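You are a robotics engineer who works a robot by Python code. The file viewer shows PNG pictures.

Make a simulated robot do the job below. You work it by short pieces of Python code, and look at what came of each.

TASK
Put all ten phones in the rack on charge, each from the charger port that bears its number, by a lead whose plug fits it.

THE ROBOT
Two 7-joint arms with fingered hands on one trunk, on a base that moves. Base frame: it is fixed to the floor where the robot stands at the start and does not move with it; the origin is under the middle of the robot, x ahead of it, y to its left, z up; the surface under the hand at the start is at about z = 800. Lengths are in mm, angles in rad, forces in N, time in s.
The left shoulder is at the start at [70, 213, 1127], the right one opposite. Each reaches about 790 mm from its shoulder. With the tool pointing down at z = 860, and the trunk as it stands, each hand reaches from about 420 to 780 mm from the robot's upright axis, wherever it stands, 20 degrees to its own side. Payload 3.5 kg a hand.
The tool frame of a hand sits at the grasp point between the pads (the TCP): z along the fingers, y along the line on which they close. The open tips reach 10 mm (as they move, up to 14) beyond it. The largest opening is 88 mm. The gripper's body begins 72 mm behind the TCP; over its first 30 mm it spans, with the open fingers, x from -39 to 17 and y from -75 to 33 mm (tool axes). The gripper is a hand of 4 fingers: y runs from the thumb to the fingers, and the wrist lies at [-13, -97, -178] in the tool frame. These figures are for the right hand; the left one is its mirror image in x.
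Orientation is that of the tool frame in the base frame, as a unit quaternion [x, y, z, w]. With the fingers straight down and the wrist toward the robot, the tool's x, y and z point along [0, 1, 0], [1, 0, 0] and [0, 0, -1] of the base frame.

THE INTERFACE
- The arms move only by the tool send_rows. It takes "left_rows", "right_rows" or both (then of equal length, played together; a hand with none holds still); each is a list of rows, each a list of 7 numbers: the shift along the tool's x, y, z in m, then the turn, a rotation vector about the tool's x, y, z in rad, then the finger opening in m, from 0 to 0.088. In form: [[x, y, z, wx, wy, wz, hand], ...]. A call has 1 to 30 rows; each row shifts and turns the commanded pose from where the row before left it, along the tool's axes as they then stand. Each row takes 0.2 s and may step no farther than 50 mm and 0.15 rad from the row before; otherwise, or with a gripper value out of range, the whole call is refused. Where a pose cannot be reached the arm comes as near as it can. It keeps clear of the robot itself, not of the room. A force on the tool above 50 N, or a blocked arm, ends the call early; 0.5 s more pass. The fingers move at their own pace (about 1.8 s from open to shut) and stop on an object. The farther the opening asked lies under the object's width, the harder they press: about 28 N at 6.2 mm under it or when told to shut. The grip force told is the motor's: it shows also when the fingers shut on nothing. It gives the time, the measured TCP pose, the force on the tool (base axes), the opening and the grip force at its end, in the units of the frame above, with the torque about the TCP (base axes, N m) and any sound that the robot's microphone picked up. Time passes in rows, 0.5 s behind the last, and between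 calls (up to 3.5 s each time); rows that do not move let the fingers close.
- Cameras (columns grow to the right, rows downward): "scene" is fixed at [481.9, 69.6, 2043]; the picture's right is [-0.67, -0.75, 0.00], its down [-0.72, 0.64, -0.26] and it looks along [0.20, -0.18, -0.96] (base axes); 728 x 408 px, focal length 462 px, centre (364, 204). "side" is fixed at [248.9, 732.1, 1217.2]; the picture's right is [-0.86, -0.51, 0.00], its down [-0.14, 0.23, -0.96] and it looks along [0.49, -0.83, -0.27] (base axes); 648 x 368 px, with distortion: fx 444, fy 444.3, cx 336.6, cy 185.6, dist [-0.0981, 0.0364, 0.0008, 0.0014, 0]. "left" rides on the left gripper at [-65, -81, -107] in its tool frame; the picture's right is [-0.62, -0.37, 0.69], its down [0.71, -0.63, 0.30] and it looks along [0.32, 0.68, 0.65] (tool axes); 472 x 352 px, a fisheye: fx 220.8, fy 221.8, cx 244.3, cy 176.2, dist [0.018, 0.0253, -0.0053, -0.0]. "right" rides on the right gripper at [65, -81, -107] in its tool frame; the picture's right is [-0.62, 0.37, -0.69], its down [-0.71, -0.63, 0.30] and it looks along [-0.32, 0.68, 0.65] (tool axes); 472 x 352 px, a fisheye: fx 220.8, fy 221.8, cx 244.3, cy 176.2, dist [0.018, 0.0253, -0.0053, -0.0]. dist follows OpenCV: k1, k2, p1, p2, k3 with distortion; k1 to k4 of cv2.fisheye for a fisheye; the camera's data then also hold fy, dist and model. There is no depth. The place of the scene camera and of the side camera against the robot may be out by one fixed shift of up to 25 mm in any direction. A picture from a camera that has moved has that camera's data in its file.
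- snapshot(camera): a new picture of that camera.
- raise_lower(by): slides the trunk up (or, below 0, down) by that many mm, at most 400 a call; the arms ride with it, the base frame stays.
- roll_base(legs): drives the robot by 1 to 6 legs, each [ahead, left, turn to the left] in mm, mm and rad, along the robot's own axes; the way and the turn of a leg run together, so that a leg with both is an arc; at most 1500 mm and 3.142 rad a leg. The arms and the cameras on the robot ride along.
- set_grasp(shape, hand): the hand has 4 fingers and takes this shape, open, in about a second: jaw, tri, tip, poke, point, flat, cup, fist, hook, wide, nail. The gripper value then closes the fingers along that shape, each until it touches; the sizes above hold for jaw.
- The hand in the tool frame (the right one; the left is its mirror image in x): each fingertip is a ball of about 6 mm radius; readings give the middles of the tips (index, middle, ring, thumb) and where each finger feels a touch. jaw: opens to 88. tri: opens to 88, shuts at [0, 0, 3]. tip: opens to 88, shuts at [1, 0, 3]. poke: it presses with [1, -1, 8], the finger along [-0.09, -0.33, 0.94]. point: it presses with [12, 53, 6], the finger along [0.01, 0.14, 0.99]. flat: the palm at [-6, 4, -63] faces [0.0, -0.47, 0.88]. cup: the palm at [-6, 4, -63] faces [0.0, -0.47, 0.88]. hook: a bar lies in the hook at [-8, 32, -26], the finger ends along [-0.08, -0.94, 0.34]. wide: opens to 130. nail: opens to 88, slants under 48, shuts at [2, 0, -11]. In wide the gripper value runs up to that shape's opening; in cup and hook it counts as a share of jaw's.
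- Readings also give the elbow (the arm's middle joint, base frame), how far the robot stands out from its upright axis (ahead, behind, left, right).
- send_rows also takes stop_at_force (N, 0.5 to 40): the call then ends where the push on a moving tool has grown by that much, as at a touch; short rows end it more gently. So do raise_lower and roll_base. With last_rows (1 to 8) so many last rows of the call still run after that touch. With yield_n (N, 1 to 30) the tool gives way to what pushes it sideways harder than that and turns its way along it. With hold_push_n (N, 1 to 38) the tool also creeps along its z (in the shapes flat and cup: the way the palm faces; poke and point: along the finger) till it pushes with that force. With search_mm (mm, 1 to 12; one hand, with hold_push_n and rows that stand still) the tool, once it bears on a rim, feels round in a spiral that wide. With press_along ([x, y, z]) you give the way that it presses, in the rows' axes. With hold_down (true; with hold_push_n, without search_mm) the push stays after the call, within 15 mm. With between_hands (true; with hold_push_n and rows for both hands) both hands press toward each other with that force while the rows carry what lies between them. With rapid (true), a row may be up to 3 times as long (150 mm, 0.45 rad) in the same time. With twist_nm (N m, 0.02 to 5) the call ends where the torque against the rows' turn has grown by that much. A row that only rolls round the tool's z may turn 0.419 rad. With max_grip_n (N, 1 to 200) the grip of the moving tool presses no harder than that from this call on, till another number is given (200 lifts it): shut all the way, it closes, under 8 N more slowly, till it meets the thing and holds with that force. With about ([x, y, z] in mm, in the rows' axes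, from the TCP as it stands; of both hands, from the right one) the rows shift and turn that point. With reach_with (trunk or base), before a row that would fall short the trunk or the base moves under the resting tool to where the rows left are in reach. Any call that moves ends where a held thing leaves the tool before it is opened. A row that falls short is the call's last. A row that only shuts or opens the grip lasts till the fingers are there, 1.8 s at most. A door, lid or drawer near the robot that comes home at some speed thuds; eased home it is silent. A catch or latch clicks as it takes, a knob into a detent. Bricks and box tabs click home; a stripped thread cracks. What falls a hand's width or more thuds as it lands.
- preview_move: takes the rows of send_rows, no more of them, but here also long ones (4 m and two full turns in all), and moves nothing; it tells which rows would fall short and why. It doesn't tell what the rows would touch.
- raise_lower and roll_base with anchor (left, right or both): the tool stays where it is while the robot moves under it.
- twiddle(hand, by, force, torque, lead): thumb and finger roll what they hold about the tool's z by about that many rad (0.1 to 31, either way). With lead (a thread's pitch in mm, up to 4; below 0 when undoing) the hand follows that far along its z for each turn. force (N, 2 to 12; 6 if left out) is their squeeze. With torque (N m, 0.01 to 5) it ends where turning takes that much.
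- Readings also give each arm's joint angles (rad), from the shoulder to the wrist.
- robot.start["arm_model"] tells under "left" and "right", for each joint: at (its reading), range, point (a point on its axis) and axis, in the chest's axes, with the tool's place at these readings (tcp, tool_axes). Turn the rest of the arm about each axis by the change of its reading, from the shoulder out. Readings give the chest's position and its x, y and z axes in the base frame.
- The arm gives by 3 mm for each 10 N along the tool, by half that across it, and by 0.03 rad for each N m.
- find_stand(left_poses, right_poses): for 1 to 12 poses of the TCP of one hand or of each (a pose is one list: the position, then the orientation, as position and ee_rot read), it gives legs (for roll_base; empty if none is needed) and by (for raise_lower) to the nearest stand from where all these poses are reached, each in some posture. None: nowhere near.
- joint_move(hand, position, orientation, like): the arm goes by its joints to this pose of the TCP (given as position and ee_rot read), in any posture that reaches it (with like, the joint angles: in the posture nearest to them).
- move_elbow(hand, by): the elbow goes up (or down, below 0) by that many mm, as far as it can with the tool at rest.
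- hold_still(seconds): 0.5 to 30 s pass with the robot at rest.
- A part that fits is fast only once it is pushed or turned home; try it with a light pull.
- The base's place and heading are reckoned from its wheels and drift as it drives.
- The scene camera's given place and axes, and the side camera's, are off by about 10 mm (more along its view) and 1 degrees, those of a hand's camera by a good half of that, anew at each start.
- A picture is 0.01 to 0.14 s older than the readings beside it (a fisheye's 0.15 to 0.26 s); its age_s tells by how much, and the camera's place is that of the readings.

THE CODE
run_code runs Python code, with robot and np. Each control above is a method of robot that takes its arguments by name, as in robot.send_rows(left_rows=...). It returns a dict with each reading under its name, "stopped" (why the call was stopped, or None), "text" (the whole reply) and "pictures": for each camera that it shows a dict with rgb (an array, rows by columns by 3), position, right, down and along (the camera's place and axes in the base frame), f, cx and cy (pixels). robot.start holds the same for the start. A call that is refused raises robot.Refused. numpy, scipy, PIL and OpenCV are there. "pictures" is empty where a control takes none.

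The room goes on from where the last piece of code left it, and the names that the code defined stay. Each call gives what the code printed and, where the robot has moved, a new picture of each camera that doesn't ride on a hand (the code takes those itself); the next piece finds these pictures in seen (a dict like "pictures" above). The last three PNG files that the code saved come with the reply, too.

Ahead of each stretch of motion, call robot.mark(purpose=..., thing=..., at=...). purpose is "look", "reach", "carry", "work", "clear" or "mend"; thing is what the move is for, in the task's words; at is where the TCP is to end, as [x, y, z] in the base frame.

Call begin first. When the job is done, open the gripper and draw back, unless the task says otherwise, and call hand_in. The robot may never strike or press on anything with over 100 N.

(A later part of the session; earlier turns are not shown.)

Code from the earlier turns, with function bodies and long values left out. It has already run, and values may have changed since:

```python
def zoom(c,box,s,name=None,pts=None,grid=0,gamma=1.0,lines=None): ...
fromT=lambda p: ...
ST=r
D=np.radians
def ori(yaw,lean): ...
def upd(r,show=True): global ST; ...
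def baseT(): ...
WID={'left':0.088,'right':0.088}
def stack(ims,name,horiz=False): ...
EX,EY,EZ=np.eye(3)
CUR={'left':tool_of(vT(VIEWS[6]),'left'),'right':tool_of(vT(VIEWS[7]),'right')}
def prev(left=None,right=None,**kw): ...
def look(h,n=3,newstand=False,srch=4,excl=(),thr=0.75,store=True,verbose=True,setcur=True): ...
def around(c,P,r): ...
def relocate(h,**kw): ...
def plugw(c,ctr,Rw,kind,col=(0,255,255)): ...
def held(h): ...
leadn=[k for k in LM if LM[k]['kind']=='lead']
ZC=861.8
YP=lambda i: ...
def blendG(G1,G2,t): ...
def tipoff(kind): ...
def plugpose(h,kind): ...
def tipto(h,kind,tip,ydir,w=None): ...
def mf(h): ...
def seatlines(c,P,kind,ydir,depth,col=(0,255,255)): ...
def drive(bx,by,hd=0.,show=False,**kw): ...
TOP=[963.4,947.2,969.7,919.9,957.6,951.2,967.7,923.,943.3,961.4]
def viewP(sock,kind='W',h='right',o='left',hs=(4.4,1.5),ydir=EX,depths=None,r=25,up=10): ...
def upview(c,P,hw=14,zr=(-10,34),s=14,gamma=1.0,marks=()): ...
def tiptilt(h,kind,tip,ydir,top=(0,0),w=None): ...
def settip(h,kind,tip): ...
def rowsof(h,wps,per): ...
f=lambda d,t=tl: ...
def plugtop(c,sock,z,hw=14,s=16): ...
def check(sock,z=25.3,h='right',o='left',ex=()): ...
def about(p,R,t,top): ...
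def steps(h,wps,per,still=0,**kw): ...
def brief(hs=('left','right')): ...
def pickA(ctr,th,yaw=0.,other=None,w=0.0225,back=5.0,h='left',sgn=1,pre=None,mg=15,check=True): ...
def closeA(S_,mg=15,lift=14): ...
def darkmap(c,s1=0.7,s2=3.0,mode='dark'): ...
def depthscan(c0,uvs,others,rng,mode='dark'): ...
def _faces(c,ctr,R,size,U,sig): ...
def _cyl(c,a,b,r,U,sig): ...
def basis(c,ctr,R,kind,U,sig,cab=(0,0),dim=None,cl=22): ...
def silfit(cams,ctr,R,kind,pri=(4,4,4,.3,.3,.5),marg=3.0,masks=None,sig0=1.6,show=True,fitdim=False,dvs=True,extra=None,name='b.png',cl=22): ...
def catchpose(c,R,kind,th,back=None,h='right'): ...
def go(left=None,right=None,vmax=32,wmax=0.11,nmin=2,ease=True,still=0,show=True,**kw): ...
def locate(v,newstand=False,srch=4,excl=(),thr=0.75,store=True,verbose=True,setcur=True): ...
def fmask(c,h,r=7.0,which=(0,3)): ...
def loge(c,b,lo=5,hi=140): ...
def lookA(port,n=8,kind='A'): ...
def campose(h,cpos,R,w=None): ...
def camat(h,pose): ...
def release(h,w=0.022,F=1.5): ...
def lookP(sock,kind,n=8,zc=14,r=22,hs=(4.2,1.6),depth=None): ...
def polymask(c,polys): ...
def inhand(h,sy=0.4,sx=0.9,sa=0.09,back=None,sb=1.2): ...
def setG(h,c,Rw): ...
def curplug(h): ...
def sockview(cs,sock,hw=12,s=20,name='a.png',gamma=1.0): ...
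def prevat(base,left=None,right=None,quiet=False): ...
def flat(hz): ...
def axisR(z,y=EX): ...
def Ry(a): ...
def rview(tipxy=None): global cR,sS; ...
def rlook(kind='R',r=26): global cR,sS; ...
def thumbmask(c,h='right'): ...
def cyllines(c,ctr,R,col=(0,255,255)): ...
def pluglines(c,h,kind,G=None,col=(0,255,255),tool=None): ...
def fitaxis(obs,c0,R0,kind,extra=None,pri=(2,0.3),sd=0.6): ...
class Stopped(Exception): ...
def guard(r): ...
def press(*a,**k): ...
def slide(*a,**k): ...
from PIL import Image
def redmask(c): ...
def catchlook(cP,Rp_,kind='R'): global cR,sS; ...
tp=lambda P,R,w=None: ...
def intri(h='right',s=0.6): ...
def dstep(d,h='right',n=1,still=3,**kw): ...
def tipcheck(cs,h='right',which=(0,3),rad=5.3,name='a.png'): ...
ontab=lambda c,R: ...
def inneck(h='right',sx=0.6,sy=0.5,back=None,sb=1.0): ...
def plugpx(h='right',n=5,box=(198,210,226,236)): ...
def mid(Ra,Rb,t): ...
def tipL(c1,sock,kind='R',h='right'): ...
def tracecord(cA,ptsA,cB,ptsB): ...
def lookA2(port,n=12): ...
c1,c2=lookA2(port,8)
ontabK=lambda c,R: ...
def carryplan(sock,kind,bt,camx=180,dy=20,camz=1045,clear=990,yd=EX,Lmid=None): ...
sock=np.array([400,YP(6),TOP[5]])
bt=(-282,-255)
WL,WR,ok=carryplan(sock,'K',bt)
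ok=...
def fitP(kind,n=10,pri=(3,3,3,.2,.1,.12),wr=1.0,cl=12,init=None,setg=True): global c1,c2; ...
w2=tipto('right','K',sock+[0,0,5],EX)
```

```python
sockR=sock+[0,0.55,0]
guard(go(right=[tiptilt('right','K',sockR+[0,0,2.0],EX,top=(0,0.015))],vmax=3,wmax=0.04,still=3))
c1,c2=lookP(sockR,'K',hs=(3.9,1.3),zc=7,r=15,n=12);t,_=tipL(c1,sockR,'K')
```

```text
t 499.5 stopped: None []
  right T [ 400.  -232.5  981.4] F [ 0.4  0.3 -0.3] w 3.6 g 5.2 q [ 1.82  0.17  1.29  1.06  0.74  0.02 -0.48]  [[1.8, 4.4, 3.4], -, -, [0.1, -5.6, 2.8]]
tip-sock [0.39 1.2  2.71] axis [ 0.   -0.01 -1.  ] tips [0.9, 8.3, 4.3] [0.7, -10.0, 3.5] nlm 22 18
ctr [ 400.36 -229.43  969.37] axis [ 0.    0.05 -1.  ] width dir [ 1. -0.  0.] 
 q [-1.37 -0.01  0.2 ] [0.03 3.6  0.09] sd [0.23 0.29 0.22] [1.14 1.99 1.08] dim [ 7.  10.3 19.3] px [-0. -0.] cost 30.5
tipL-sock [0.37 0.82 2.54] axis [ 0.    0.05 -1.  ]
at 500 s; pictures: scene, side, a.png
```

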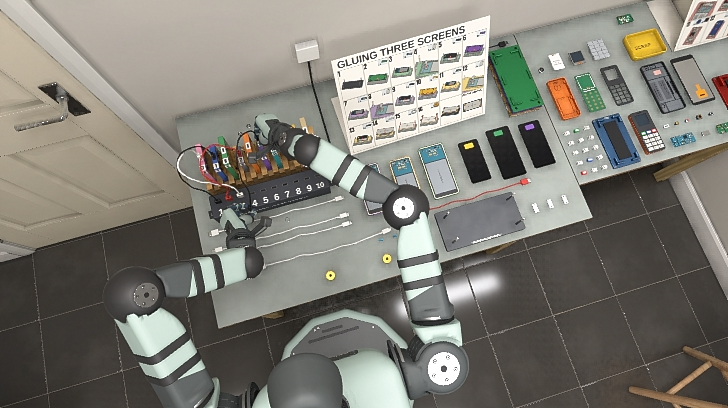

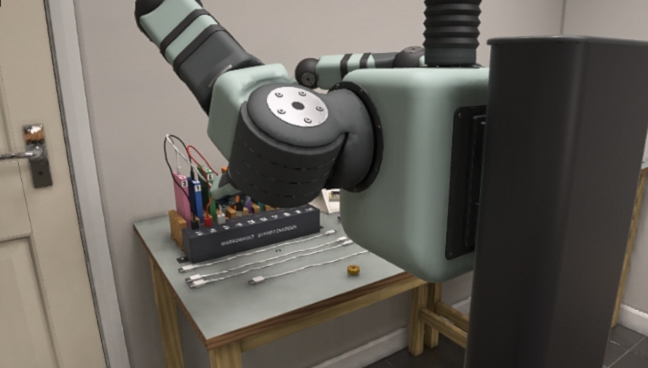

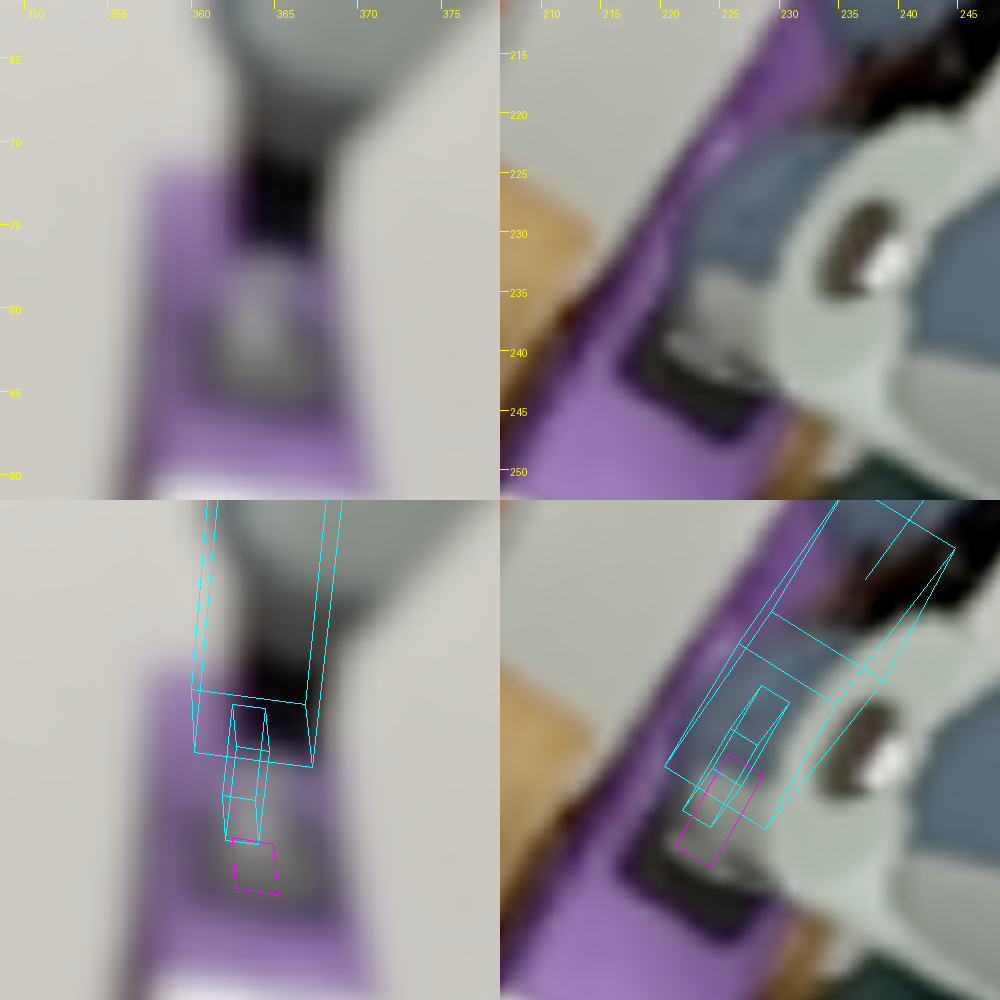

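```python
robot.mark(purpose='work',thing='black lead into phone 4',at=fromT(sock+[0,0,18]).tolist())
r=dstep([-0.3,-0.6,-6.5],n=5,still=1,stop_at_force=2.0)
c1,c2=lookP(sockR,'K',hs=(3.9,1.3),zc=7,r=15,n=12);t,_=tipL(c1,sockR,'K')
```

```text
t 501.1 stopped stopped in row 5 (right hand): the force [] cmd [-0.3 -0.6 -6.5] read [ 0.59 -1.38 -4.  ] F [-0.22 -0.9   0.3 ] g 6.2 right_touch: [[0.8, 4.4, 4.1], -, -, [0.0, -5.9, 2.9]]
   tips [0.9, 8.3, 4.3] [-6.9, -1.6, -49.4] [1.5, -9.9, 2.1] w  px [198.   222.48]
tip-sock [ 0.81 -0.4  -0.67] axis [ 0.   -0.01 -1.  ] tips [0.9, 8.3, 4.3] [1.5, -9.9, 2.1] nlm 22 18
ctr [ 400.76 -230.93  965.89] axis [ 0.   0.1 -1. ] width dir [ 1. -0.  0.] 
 q [-1.26 -0.02  0.3 ] [-0.02  6.31 -0.08] sd [0.22 0.3  0.3 ] [1.14 1.76 1.08] dim [ 7.  10.3 19.3] px [ 0. -0.] cost 52.4
tipL-sock [ 0.8   0.05 -0.88] axis [ 0.   0.1 -1. ]
at 501 s; pictures: scene, side, a.png
```

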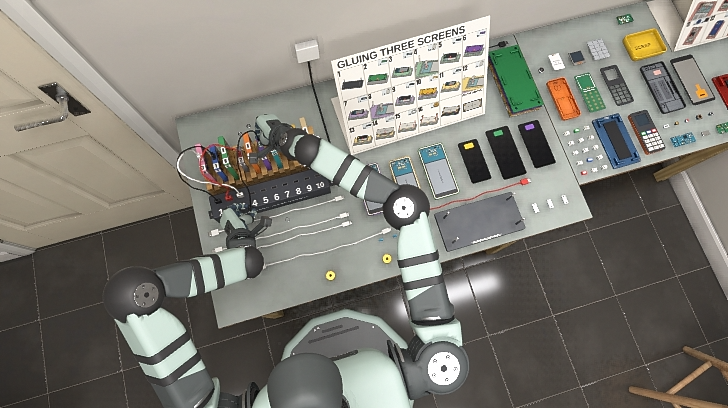

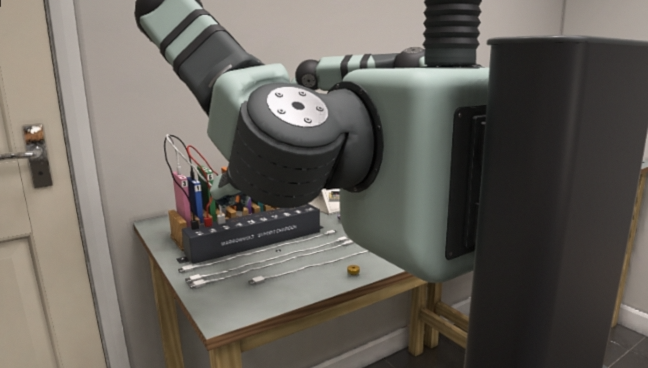

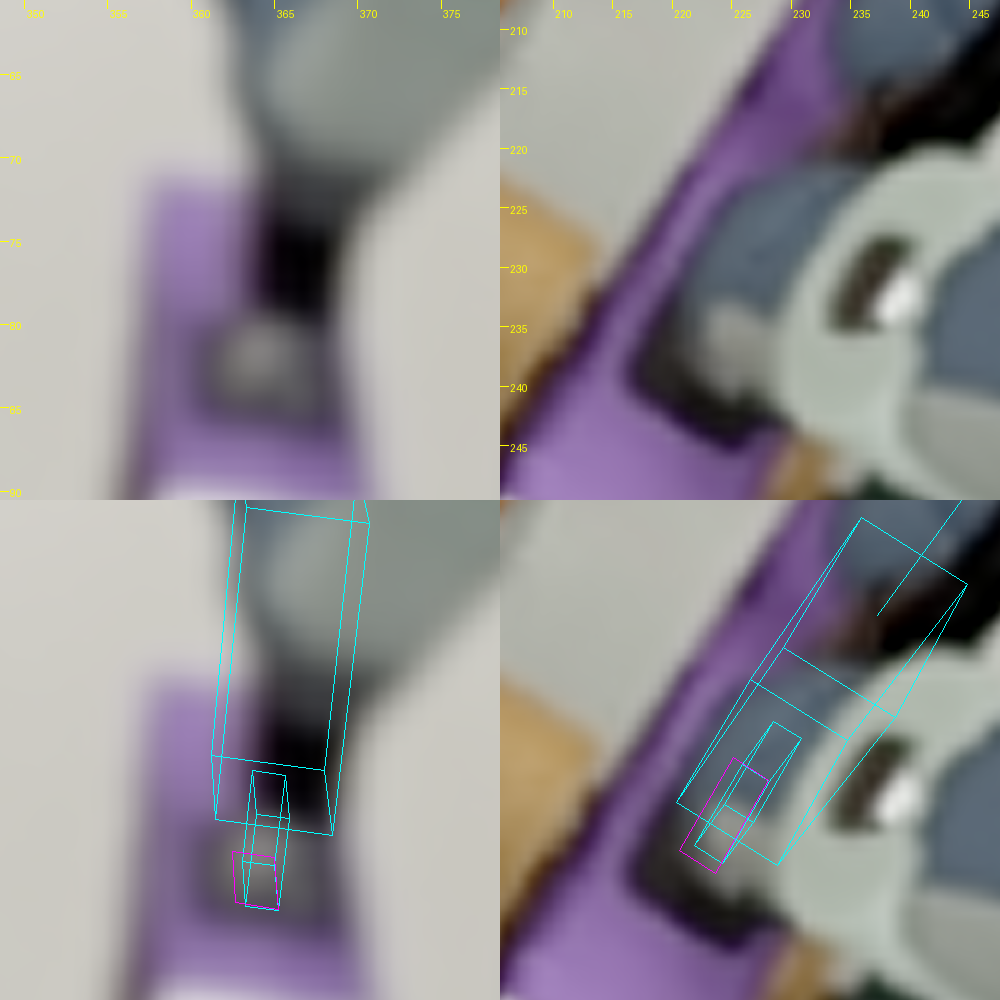

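```python
slide('right',3,[-0.5,2.2,0],n=4,still=3,max_grip_n=9)
c1,c2=lookP(sockR,'K',hs=(3.9,1.3),zc=7,r=15,n=12);t,_=tipL(c1,sockR,'K')
```

```text
t 502.6 stopped: None []
  right T [ 400.1 -231.8  977.5] F [-0.6 -0.2  3. ] w 4.1 g 8.6 q [ 1.81  0.17  1.28  1.06  0.73  0.03 -0.48]  [[2.0, 4.8, 4.0], -, -, [0.9, -7.3, 3.0]]
moved [-0.5  2.1  0.1] meanF [-0.6  -0.2   2.99]
tip-sock [-0.06  1.69 -1.7 ] axis [ 0.   -0.01 -1.  ] tips [3.2, 7.6, 4.6] [-0.3, -9.7, 2.3] nlm 22 17
ctr [ 399.84 -228.72  964.6 ] axis [ 0.   -0.07 -1.  ] width dir [ 1. -0.  0.] 
 q [-1.13 -0.06  0.55] [-0.11 -3.27 -0.1 ] sd [0.19 0.29 0.28] [1.14 1.42 0.89] dim [ 7.  10.3 19.3] px [ 0. -0.] cost 46.9
tipL-sock [-0.09 -0.33 -2.21] axis [ 0.   -0.07 -1.  ]
at 503 s; pictures: scene, side, a.png
```

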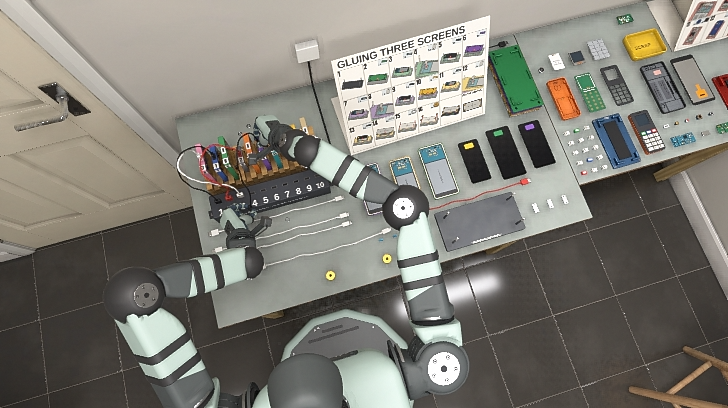

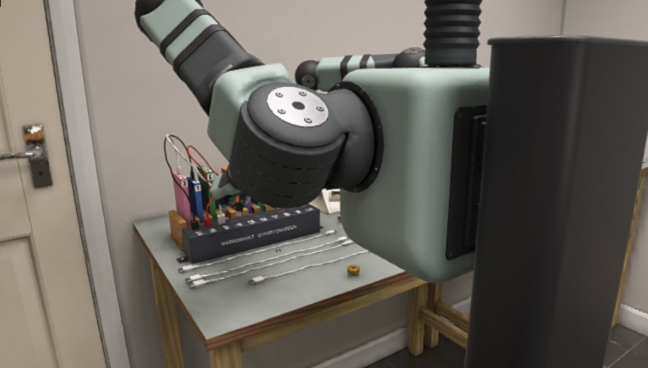

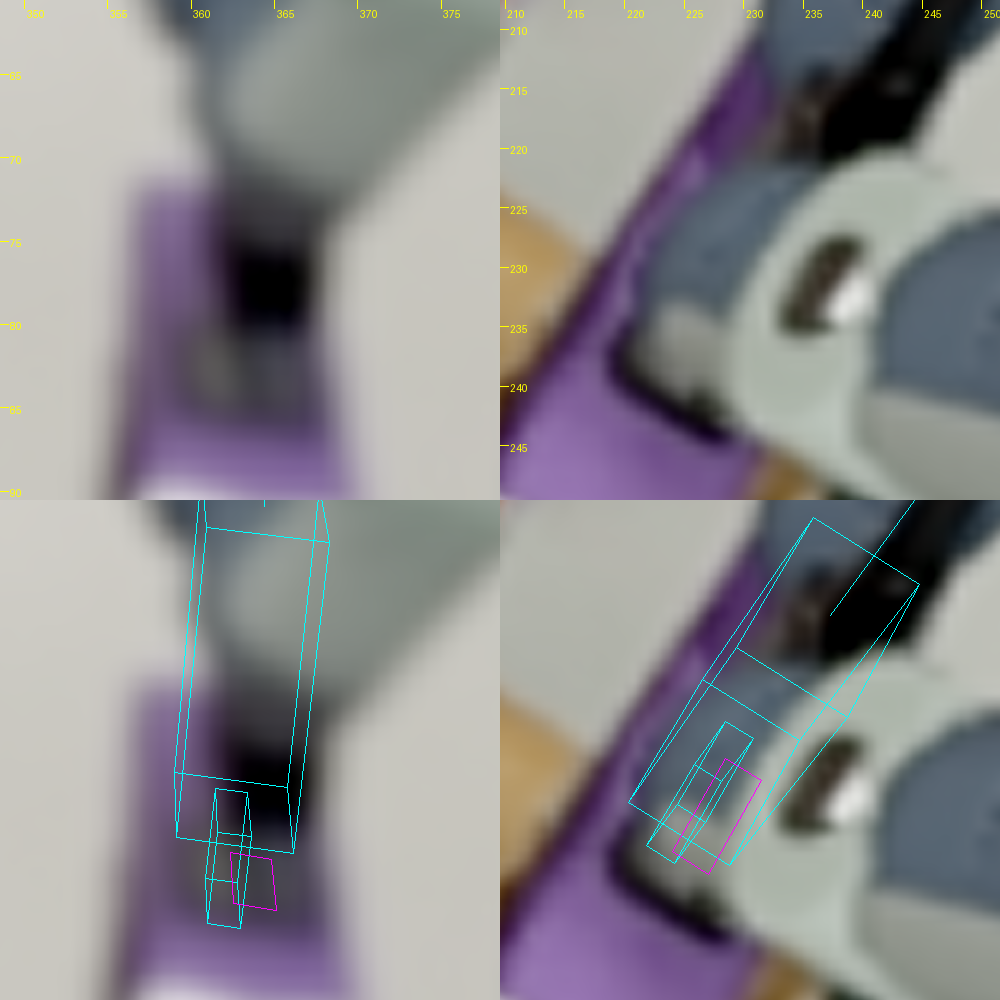

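```python
r=press('right',7,n=4,shift=(0,0.3,0),max_grip_n=13);print(ST['right_fingertips'],plugpose('right','K')[0]-sockR)
tp_=ST['right_fingertips']
if abs(tp_[0][0]-tp_[3][0])<5.5 and 'snap' not in r['text']:
    r=press('right',14,n=6,max_grip_n=20);print(ST['right_fingertips'])
c1,c2=lookP(sockR,'K',hs=(3.9,1.3),zc=7,r=15,n=10)
```

```text
t 504.2 stopped: None []
  right T [ 399.5 -232.5  975.9] F [1.1 0.  4.9] w 2.9 g 12.9 q [ 1.81  0.17  1.28  1.07  0.72  0.04 -0.48]  [[1.7, 5.1, 4.1], -, -, [1.8, -5.5, 3.5]]
moved [-0.62 -0.76 -1.6 ] meanF [1.11 0.05 4.87] right_touch: [[1.7, 5.1, 4.1], -, -, [1.8, -5.5, 3.5]]
[[1.9, 8.6, 3.5], [-6.9, -1.6, -49.4], [-21.1, -2.8, -55.2], [3.1, -9.3, 1.3]] [-0.68  0.93 -3.3 ]
t 505.8 stopped: None []
  right T [ 400.5 -229.1  972.4] F [ 1.6  0.9 10.2] w 3.0 g 20.2 q [ 1.8   0.17  1.27  1.06  0.7   0.04 -0.48]  [[1.3, 5.9, 4.6], -, -, [2.8, -5.4, 2.1]]
moved [ 0.97  3.4  -3.5 ] meanF [ 1.56  0.92 10.23] right_touch: [[1.3, 5.9, 4.6], -, -, [2.8, -5.4, 2.1]]
[[1.3, 8.6, 4.5], [-6.9, -1.6, -49.4], [-21.1, -2.8, -55.2], [3.3, -9.1, 2.3]]
tip-sock [ 1.11  4.06 -7.01] axis [ 0.01 -0.01 -1.  ] tips [1.3, 8.6, 4.5] [3.3, -9.1, 2.3] nlm 22 16
at 506 s; pictures: scene, side, a.png
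```

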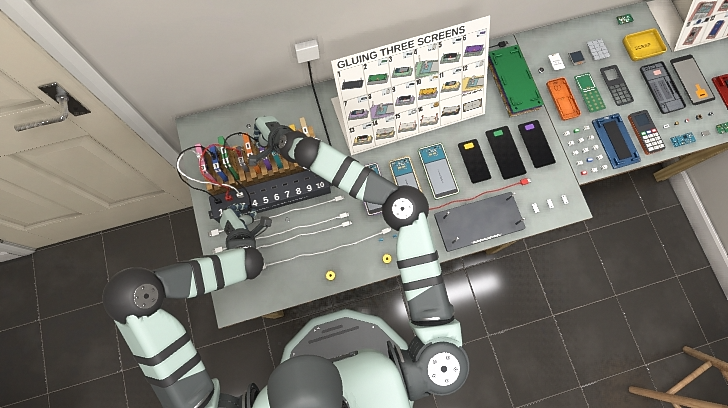

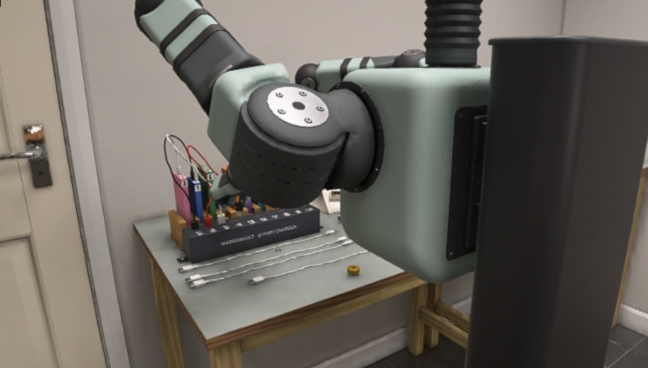

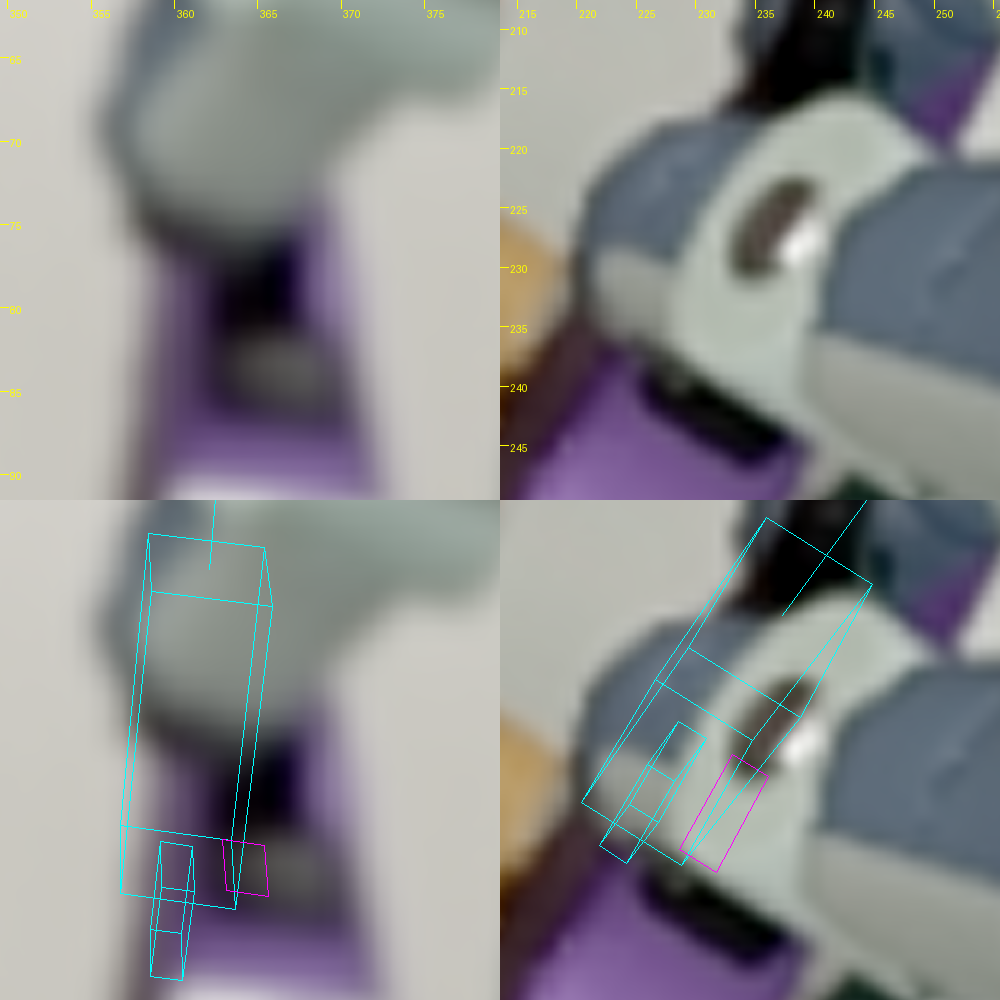

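```python
slide('right',7,[-0.8,-5.5,0],n=5,still=2,max_grip_n=17);print(ST['right_fingertips'])
c1,c2=lookP(sockR+[0,-2,0],'K',hs=(3.9,1.3),zc=7,r=15,n=10)
```

```text
t 507.8 stopped: None []
  right T [ 399.6 -236.5  972.6] F [1.2 2.  7.5] w 2.2 g 16.8 q [ 1.81  0.19  1.27  1.08  0.71  0.04 -0.48]  [[0.7, 4.5, 4.0], -, -, [0.4, -5.9, 2.7]]
moved [-0.86 -7.38  0.2 ] meanF [1.19 2.01 7.53]
[[1.5, 6.9, 4.1], [-6.9, -1.6, -49.4], [-21.1, -2.8, -55.2], [0.1, -8.9, 1.3]]
tip-sock [-0.3  -0.09 -5.89] axis [ 0.01 -0.01 -1.  ] tips [1.5, 6.9, 4.1] [0.1, -8.9, 1.3] nlm 22 17
at 508 s; pictures: scene, side, a.png
```

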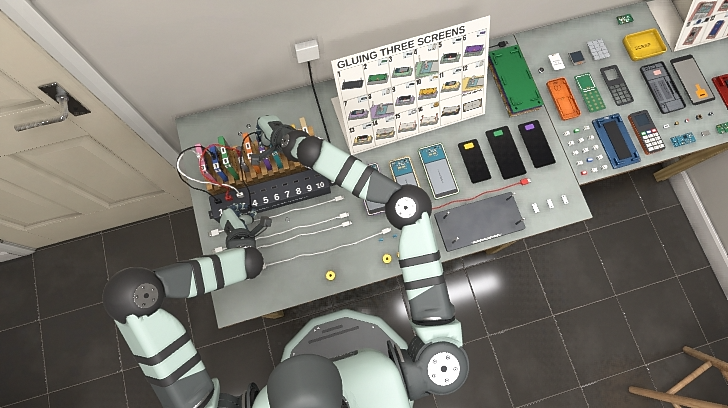

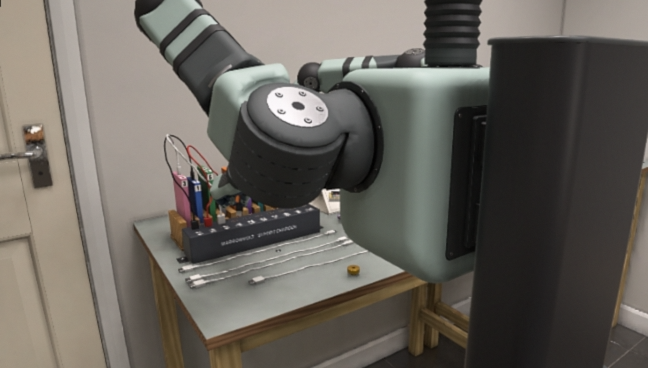

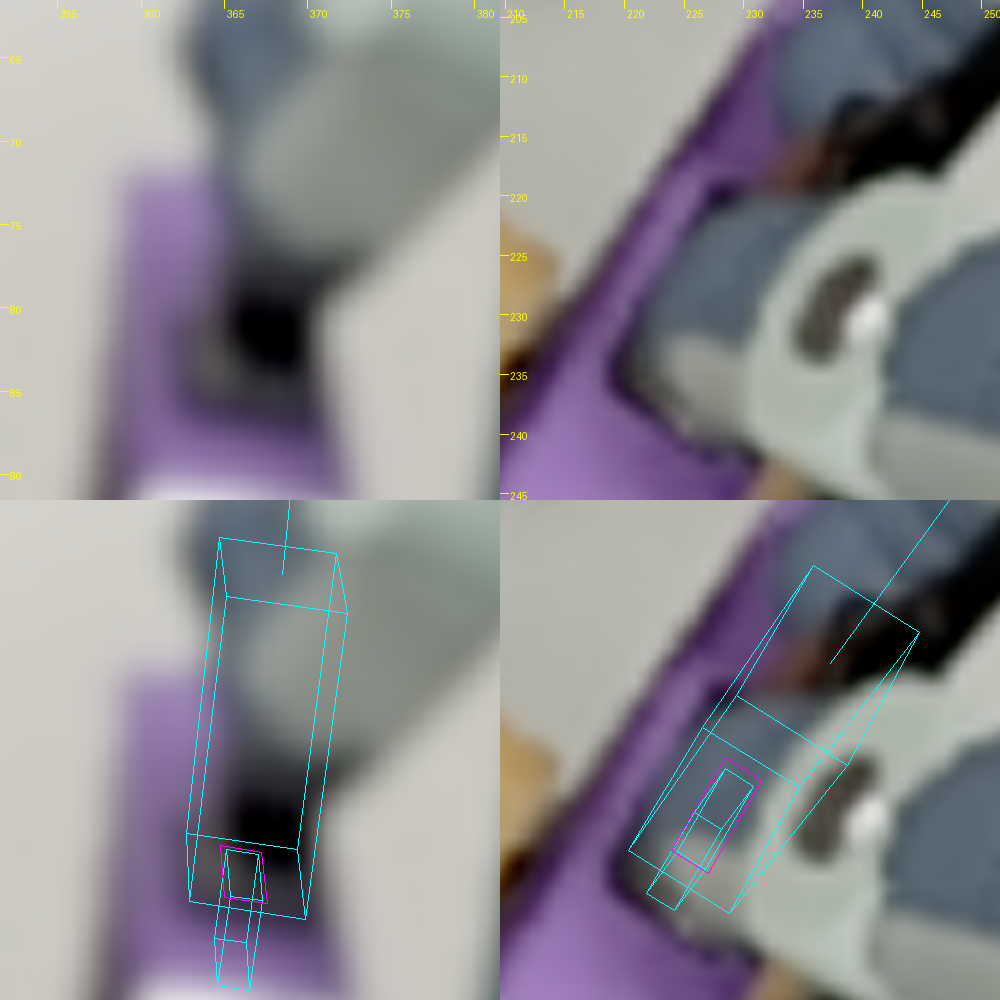

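```python
r=press('right',14,n=6,shift=(-0.3,0,0),max_grip_n=22);print(ST['right_fingertips'])
c1,c2=lookP(sockR+[0,-2,0],'K',hs=(3.9,1.3),zc=7,r=15,n=8,depth=6)
```

```text
t 509.1 stopped: None []
  right T [ 399.7 -236.5  972.2] F [ 1.4  1.5 11.9] w 2.8 g 21.8 q [ 1.8   0.19  1.27  1.09  0.7   0.05 -0.48]  [[1.4, 5.2, 3.3], -, -, [0.9, -6.3, 2.2]]
moved [ 0.13 -0.04 -0.4 ] meanF [ 1.41  1.45 11.9 ] right_touch: [[1.4, 5.2, 3.3], -, -, [0.9, -6.3, 2.2]]
[[1.9, 7.7, 4.4], [-6.9, -1.6, -49.4], [-21.1, -2.8, -55.2], [0.1, -8.9, 1.3]]
tip-sock [ 0.02 -0.1  -6.96] axis [ 0.01 -0.   -1.  ] tips [1.9, 7.7, 4.4] [0.1, -8.9, 1.3] nlm 22 16
at 509 s; pictures: scene, side, a.png
```

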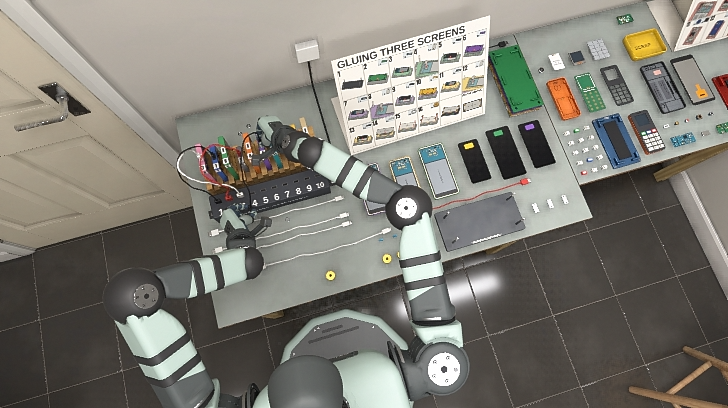

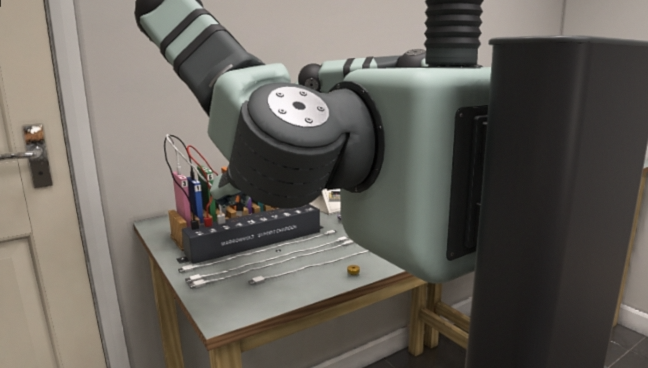

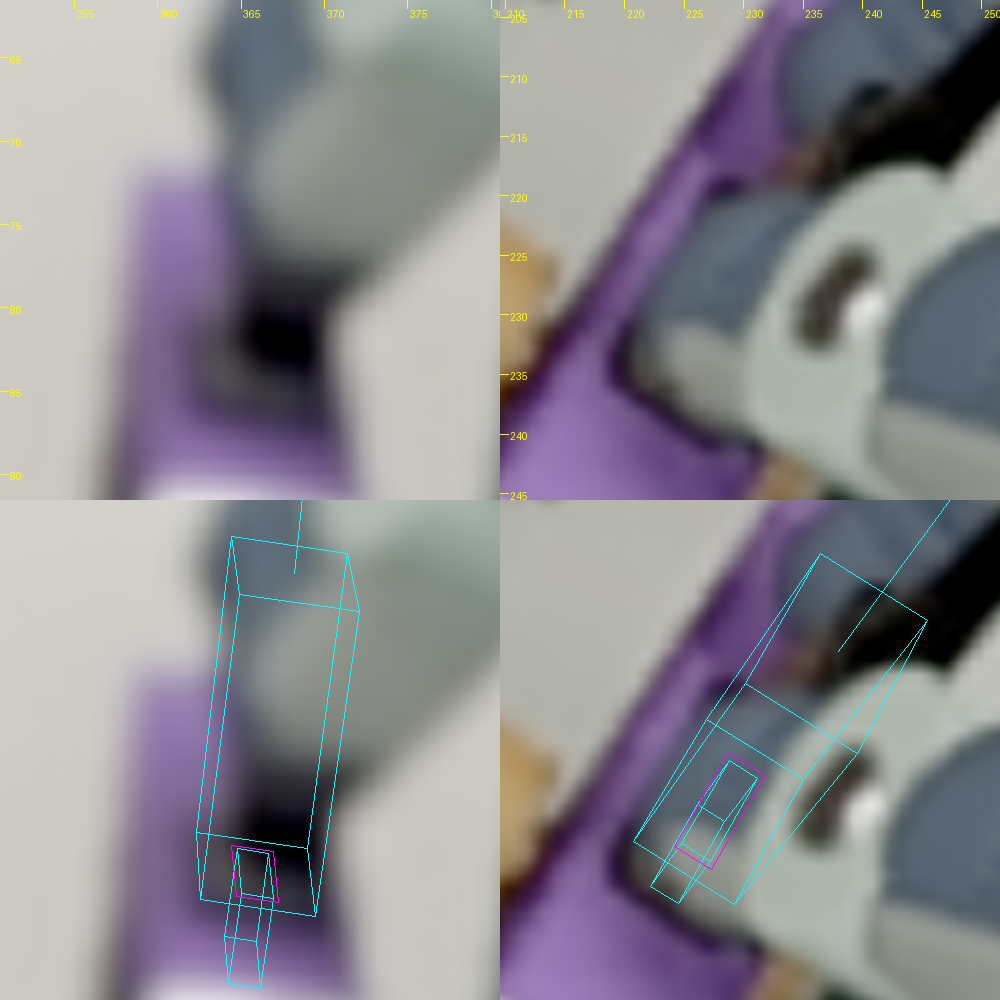

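```python
r=slide('right',12,[0.8,2.6,0],n=5,still=2);print(ST['right_fingertips'])
c1,c2=lookP(sockR+[0,-2,0],'K',hs=(3.9,1.3),zc=7,r=15,n=8,depth=6)
```

```text
t 510.7 stopped: None ['heard: snap']
  right T [ 398.7 -232.7  969.8] F [ 0.5  0.3 10.1] w 2.6 g 22.2 q [ 1.8   0.18  1.27  1.07  0.7   0.04 -0.48]  [[0.5, 4.6, 4.1], -, -, [0.6, -5.4, 2.7]]
moved [-1.05  3.84 -2.4 ] meanF [ 0.46  0.31 10.11]
[[0.8, 7.1, 3.9], [-6.9, -1.6, -49.4], [-21.1, -2.8, -55.2], [0.1, -8.9, 1.3]]
tip-sock [ 0.34  1.68 -8.74] axis [ 0.01 -0.01 -1.  ] tips [0.8, 7.1, 3.9] [0.1, -8.9, 1.3] nlm 22 16
at 511 s; pictures: scene, side, a.png
```

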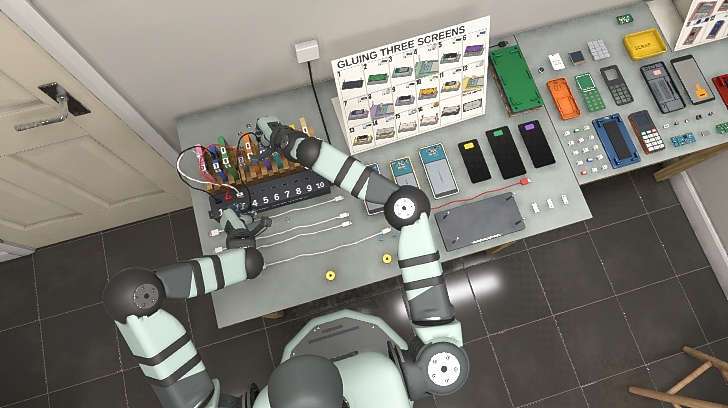

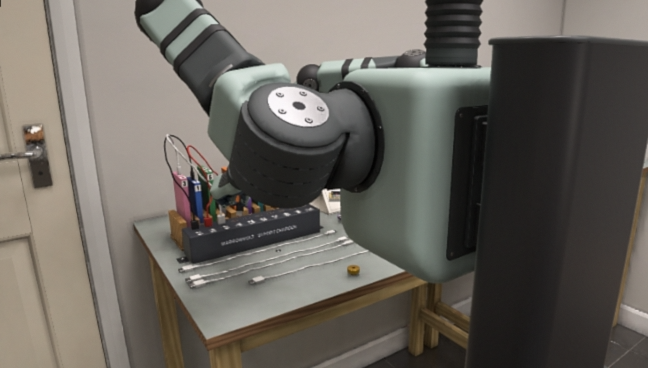

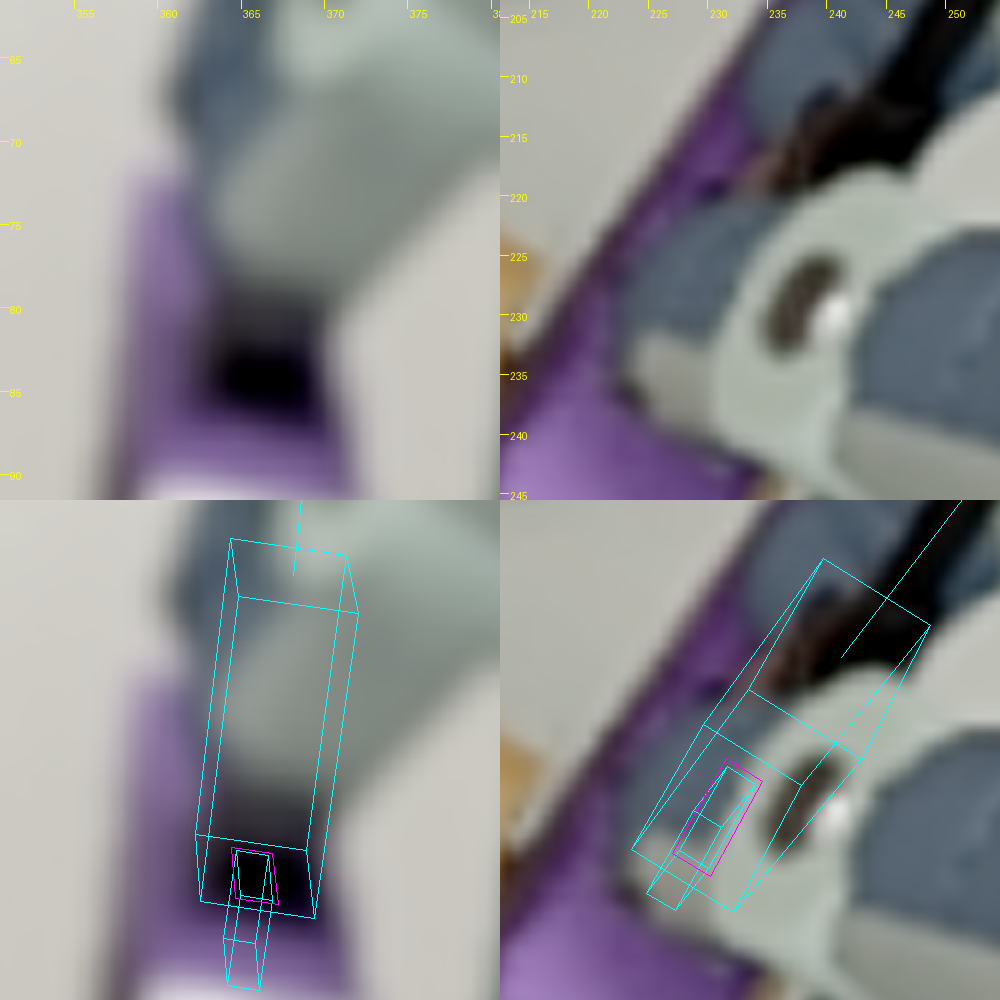

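```python
def letgo(h,wps,w=0.022,up=4.0,**kw):
    "unload while the fingers open, then follow the way points"
    p,R=CUR[h];d=R.T@np.array([0,0,up])/1000
    r=robot.send_rows(**{h+'_rows':[[*map(float,d*0.7),0,0,0,WID[h]],[*map(float,d*0.3),0,0,0,w*0.6],[0,0,0,0,0,0,w]]});upd(r,False);WID[h]=w;CUR[h]=(p+[0,0,1.0],R);brief([h])
    return go(**{h:wps},**kw)
def obsR(port): return campose('right',[185,port[1]-150,1035],ori(D(35),D(10)),0.024)
port=np.array([308,YP(4),ZC]);p,R=CUR['right'];Robs=obsR(port);print(Robs[0])
wp=[(p-14*R[:,2],R,0.024),(p-45*R[:,2],R,0.024),(p+[-55,-65,50],mid(R,Robs[1],0.45),0.024),(Robs[0]+[-5,-5,45],mid(R,Robs[1],0.85),0.024),Robs]
robot.mark(purpose='clear',thing='black lead in phone 4',at=fromT(Robs[0]).tolist())
r=prev(right=wp,vmax=24)
if 'every row' in r['text']:
    letgo('right',wp,vmax=24,still=1)
    cL=look('left',8,excl=leadn,store=False);cR=look('right',8,excl=leadn,store=False)
    stack([Image.fromarray(np.clip(c['rgb'],0,255).astype(np.uint8)).resize((708,528),Image.BICUBIC) for c in (cL,cR)],'b.png',True)
    cg,Rg=curplug('left');ims=[]
    for c,r_ in((cL,26),(cR,22)):
        b=around(c,cg,r_);e=loge(c,b,5,220);ims.append(stack([zoom(e,b,240/r_,grid=5),zoom(e,b,240/r_,lines=plugw(c,cg,Rg,'A'))],None))
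    stack(ims,'a.png',True)
```

```text
[ 275.19 -310.6   921.99]
13 ['every row is in reach']
t 512.4 stopped: None []
  right T [ 399.6 -234.1  967. ] F [ 0.4 -0.4 -0.7] w 24.7 g 0.3 q [ 1.8   0.18  1.26  1.08  0.7   0.04 -0.48] 
t 516.2 stopped: None []
  right T [ 274.5 -314.2  922.1] F [ 0.2  0.1 -0.3] w 26.3 g 0.1 q [ 1.9   0.55  1.14  1.66  0.66 -0.06 -0.94] 
left n 23 inl 23 med 0.19 dv [-0.06  0.49 -0.12] [1.05 0.23 0.7 ] sd [0.3  0.32 0.26]
  pinch at [ 250.45 -163.87  917.47] was [ 249.89 -163.3   917.91] dR [ 0.94 -0.41 -0.01]
right n 25 inl 23 med 0.23 dv [ 0.09  2.97 -1.5 ] [ 1.01 -4.17 -0.69] sd [0.27 0.33 0.31]
  pinch at [ 273.99 -311.44  916.43] was [ 274.23 -310.46  918.25] dR [-3.22  5.79  1.04]
at 516 s; pictures: scene, side, b.png, a.png
```

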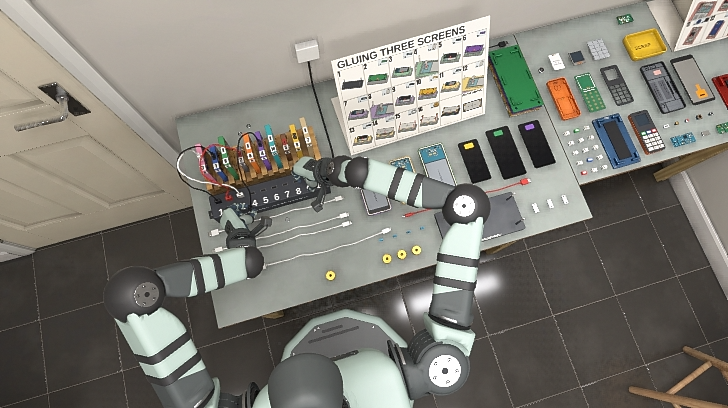

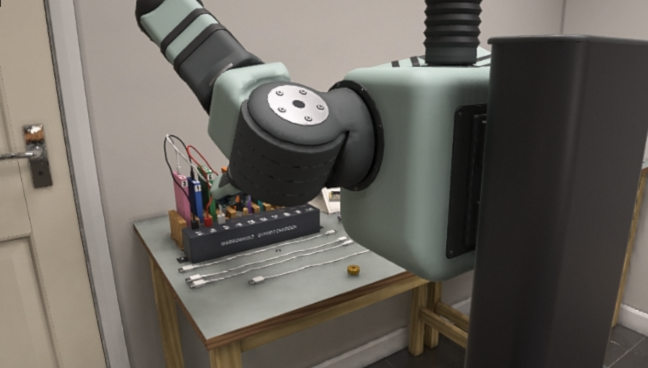

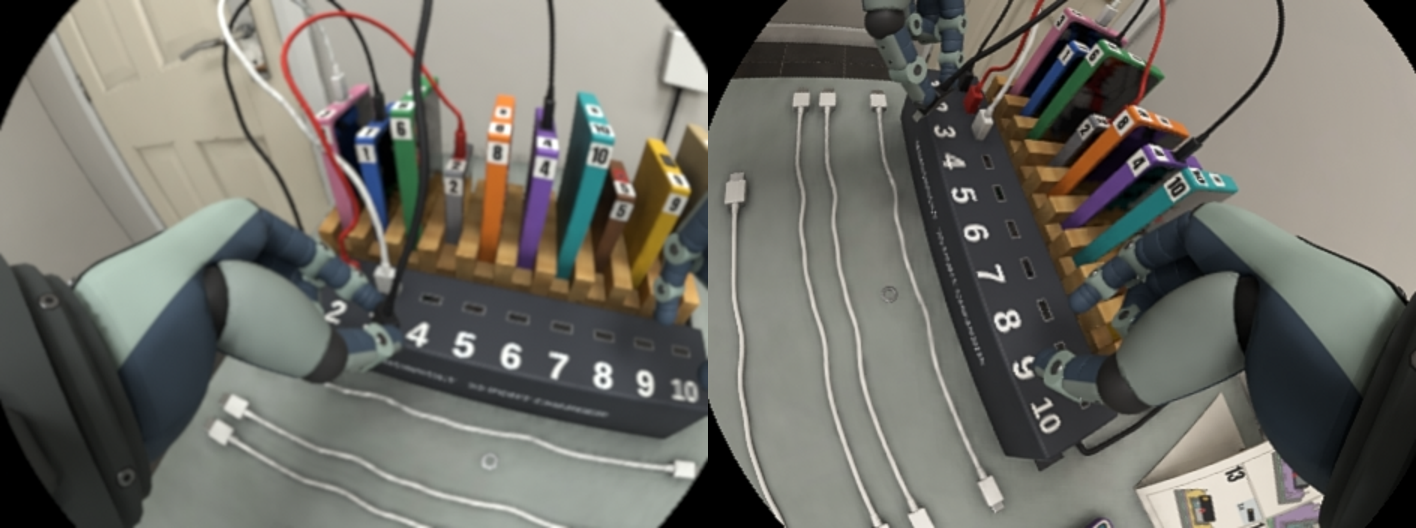

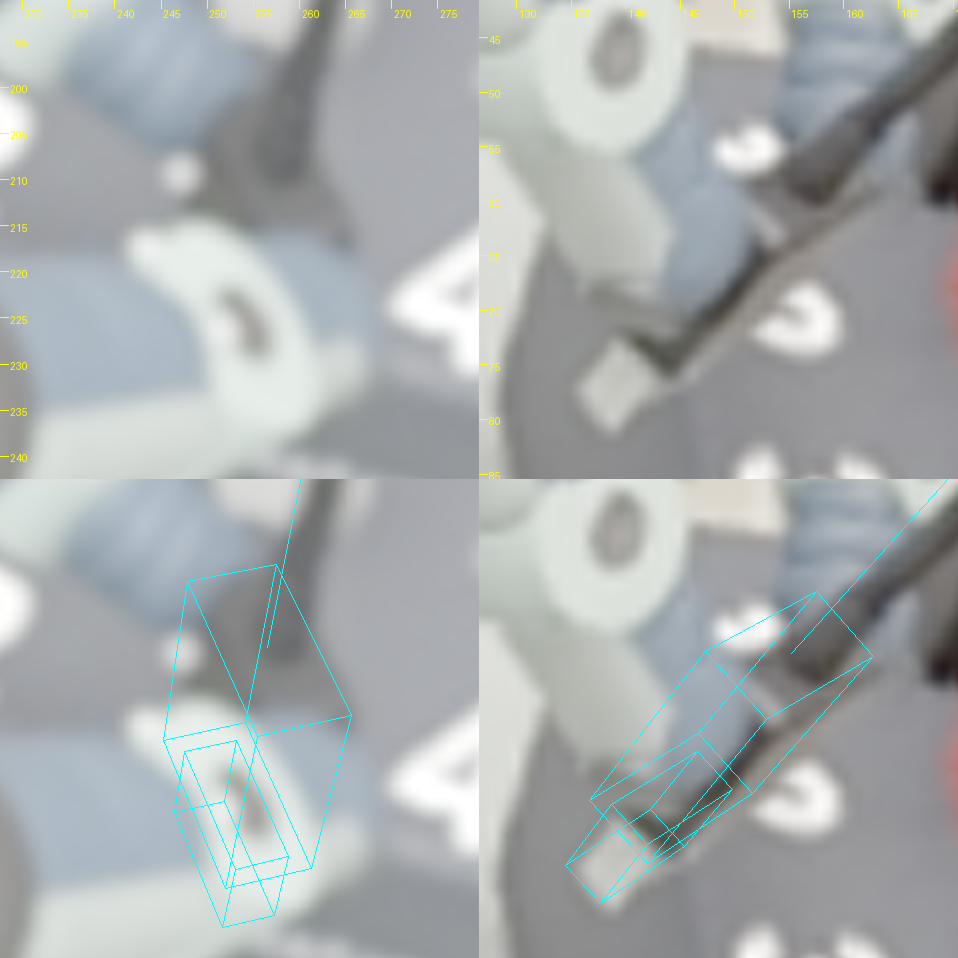

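```python
c3,R3=silfit([(cL,1.0),(cR,1.0)],cg+CUR['left'][1]@np.array([-0.3,0,1.3]),Rg,'A',masks=[fmask(cL,'left',6.5),fmask(cR,'left',6.5)],cl=14,dvs=0.3,pri=(1.5,1,1.5,.05,.08,.06),sig0=1.0,marg=2.0,extra=lambda c,Rw:[(CUR['left'][1].T@(c-CUR['left'][0]))[1]/0.6+0.8/0.6])
p,R=CUR['left'];print(R.T@(c3-p),R.T@R3);setG('left',c3,R3)
wA=[tipto('left','A',port+[-25,0,25],EY),tipto('left','A',port+[0,0,6],EY),tipto('left','A',port+[0,0,-12],EY)]
print(wA[1])
r=prev(left=wA)
for b in [(-282,-300),(-300,-330),(-330,-350),(-335,-380)]:
    prevat(b,left=wA,right=[Robs]*3)
```

```text
ctr [ 251.32 -164.31  911.37] axis [-0.2   0.2  -0.96] width dir [ 0.74  0.67 -0.02] 
 q [0.52 0.86 0.52] [-0.14  0.81  0.41] sd [0.21 0.37 0.44] [1.27 0.54 0.9 ] dim [ 7.2 15.1 19.2] px [ 0.28 -0.22 -0.48 -0.08] cost 136.8
[ 3.03 -0.4   9.17] [[ 0.58 -0.04  0.82]
 [ 0.06  1.    0.  ]
 [-0.81  0.05  0.58]]
(array([ 302.26, -169.96,  893.68]), array([[-0.58, -0.06,  0.81],
       [-0.04,  1.  ,  0.05],
       [-0.82, -0.  , -0.58]]), None)
12 ["left hand would fall short: row 9, 10 (row 9: the arm would meet the robot's body; short by 5.0 mm and 0.07 rad; the last pose is in reach with the trunk moved by 50.0 mm; with reach_with the robot looks for a place from which the rows are in reach)"]
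(-282, -300) 8 ['every row is in reach']
(-300, -330) 8 ['every row is in reach']
(-330, -350) 8 ['every row is in reach']
(-335, -380) 8 ['every row is in reach']
at 516 s; pictures: scene, side, b.png
```

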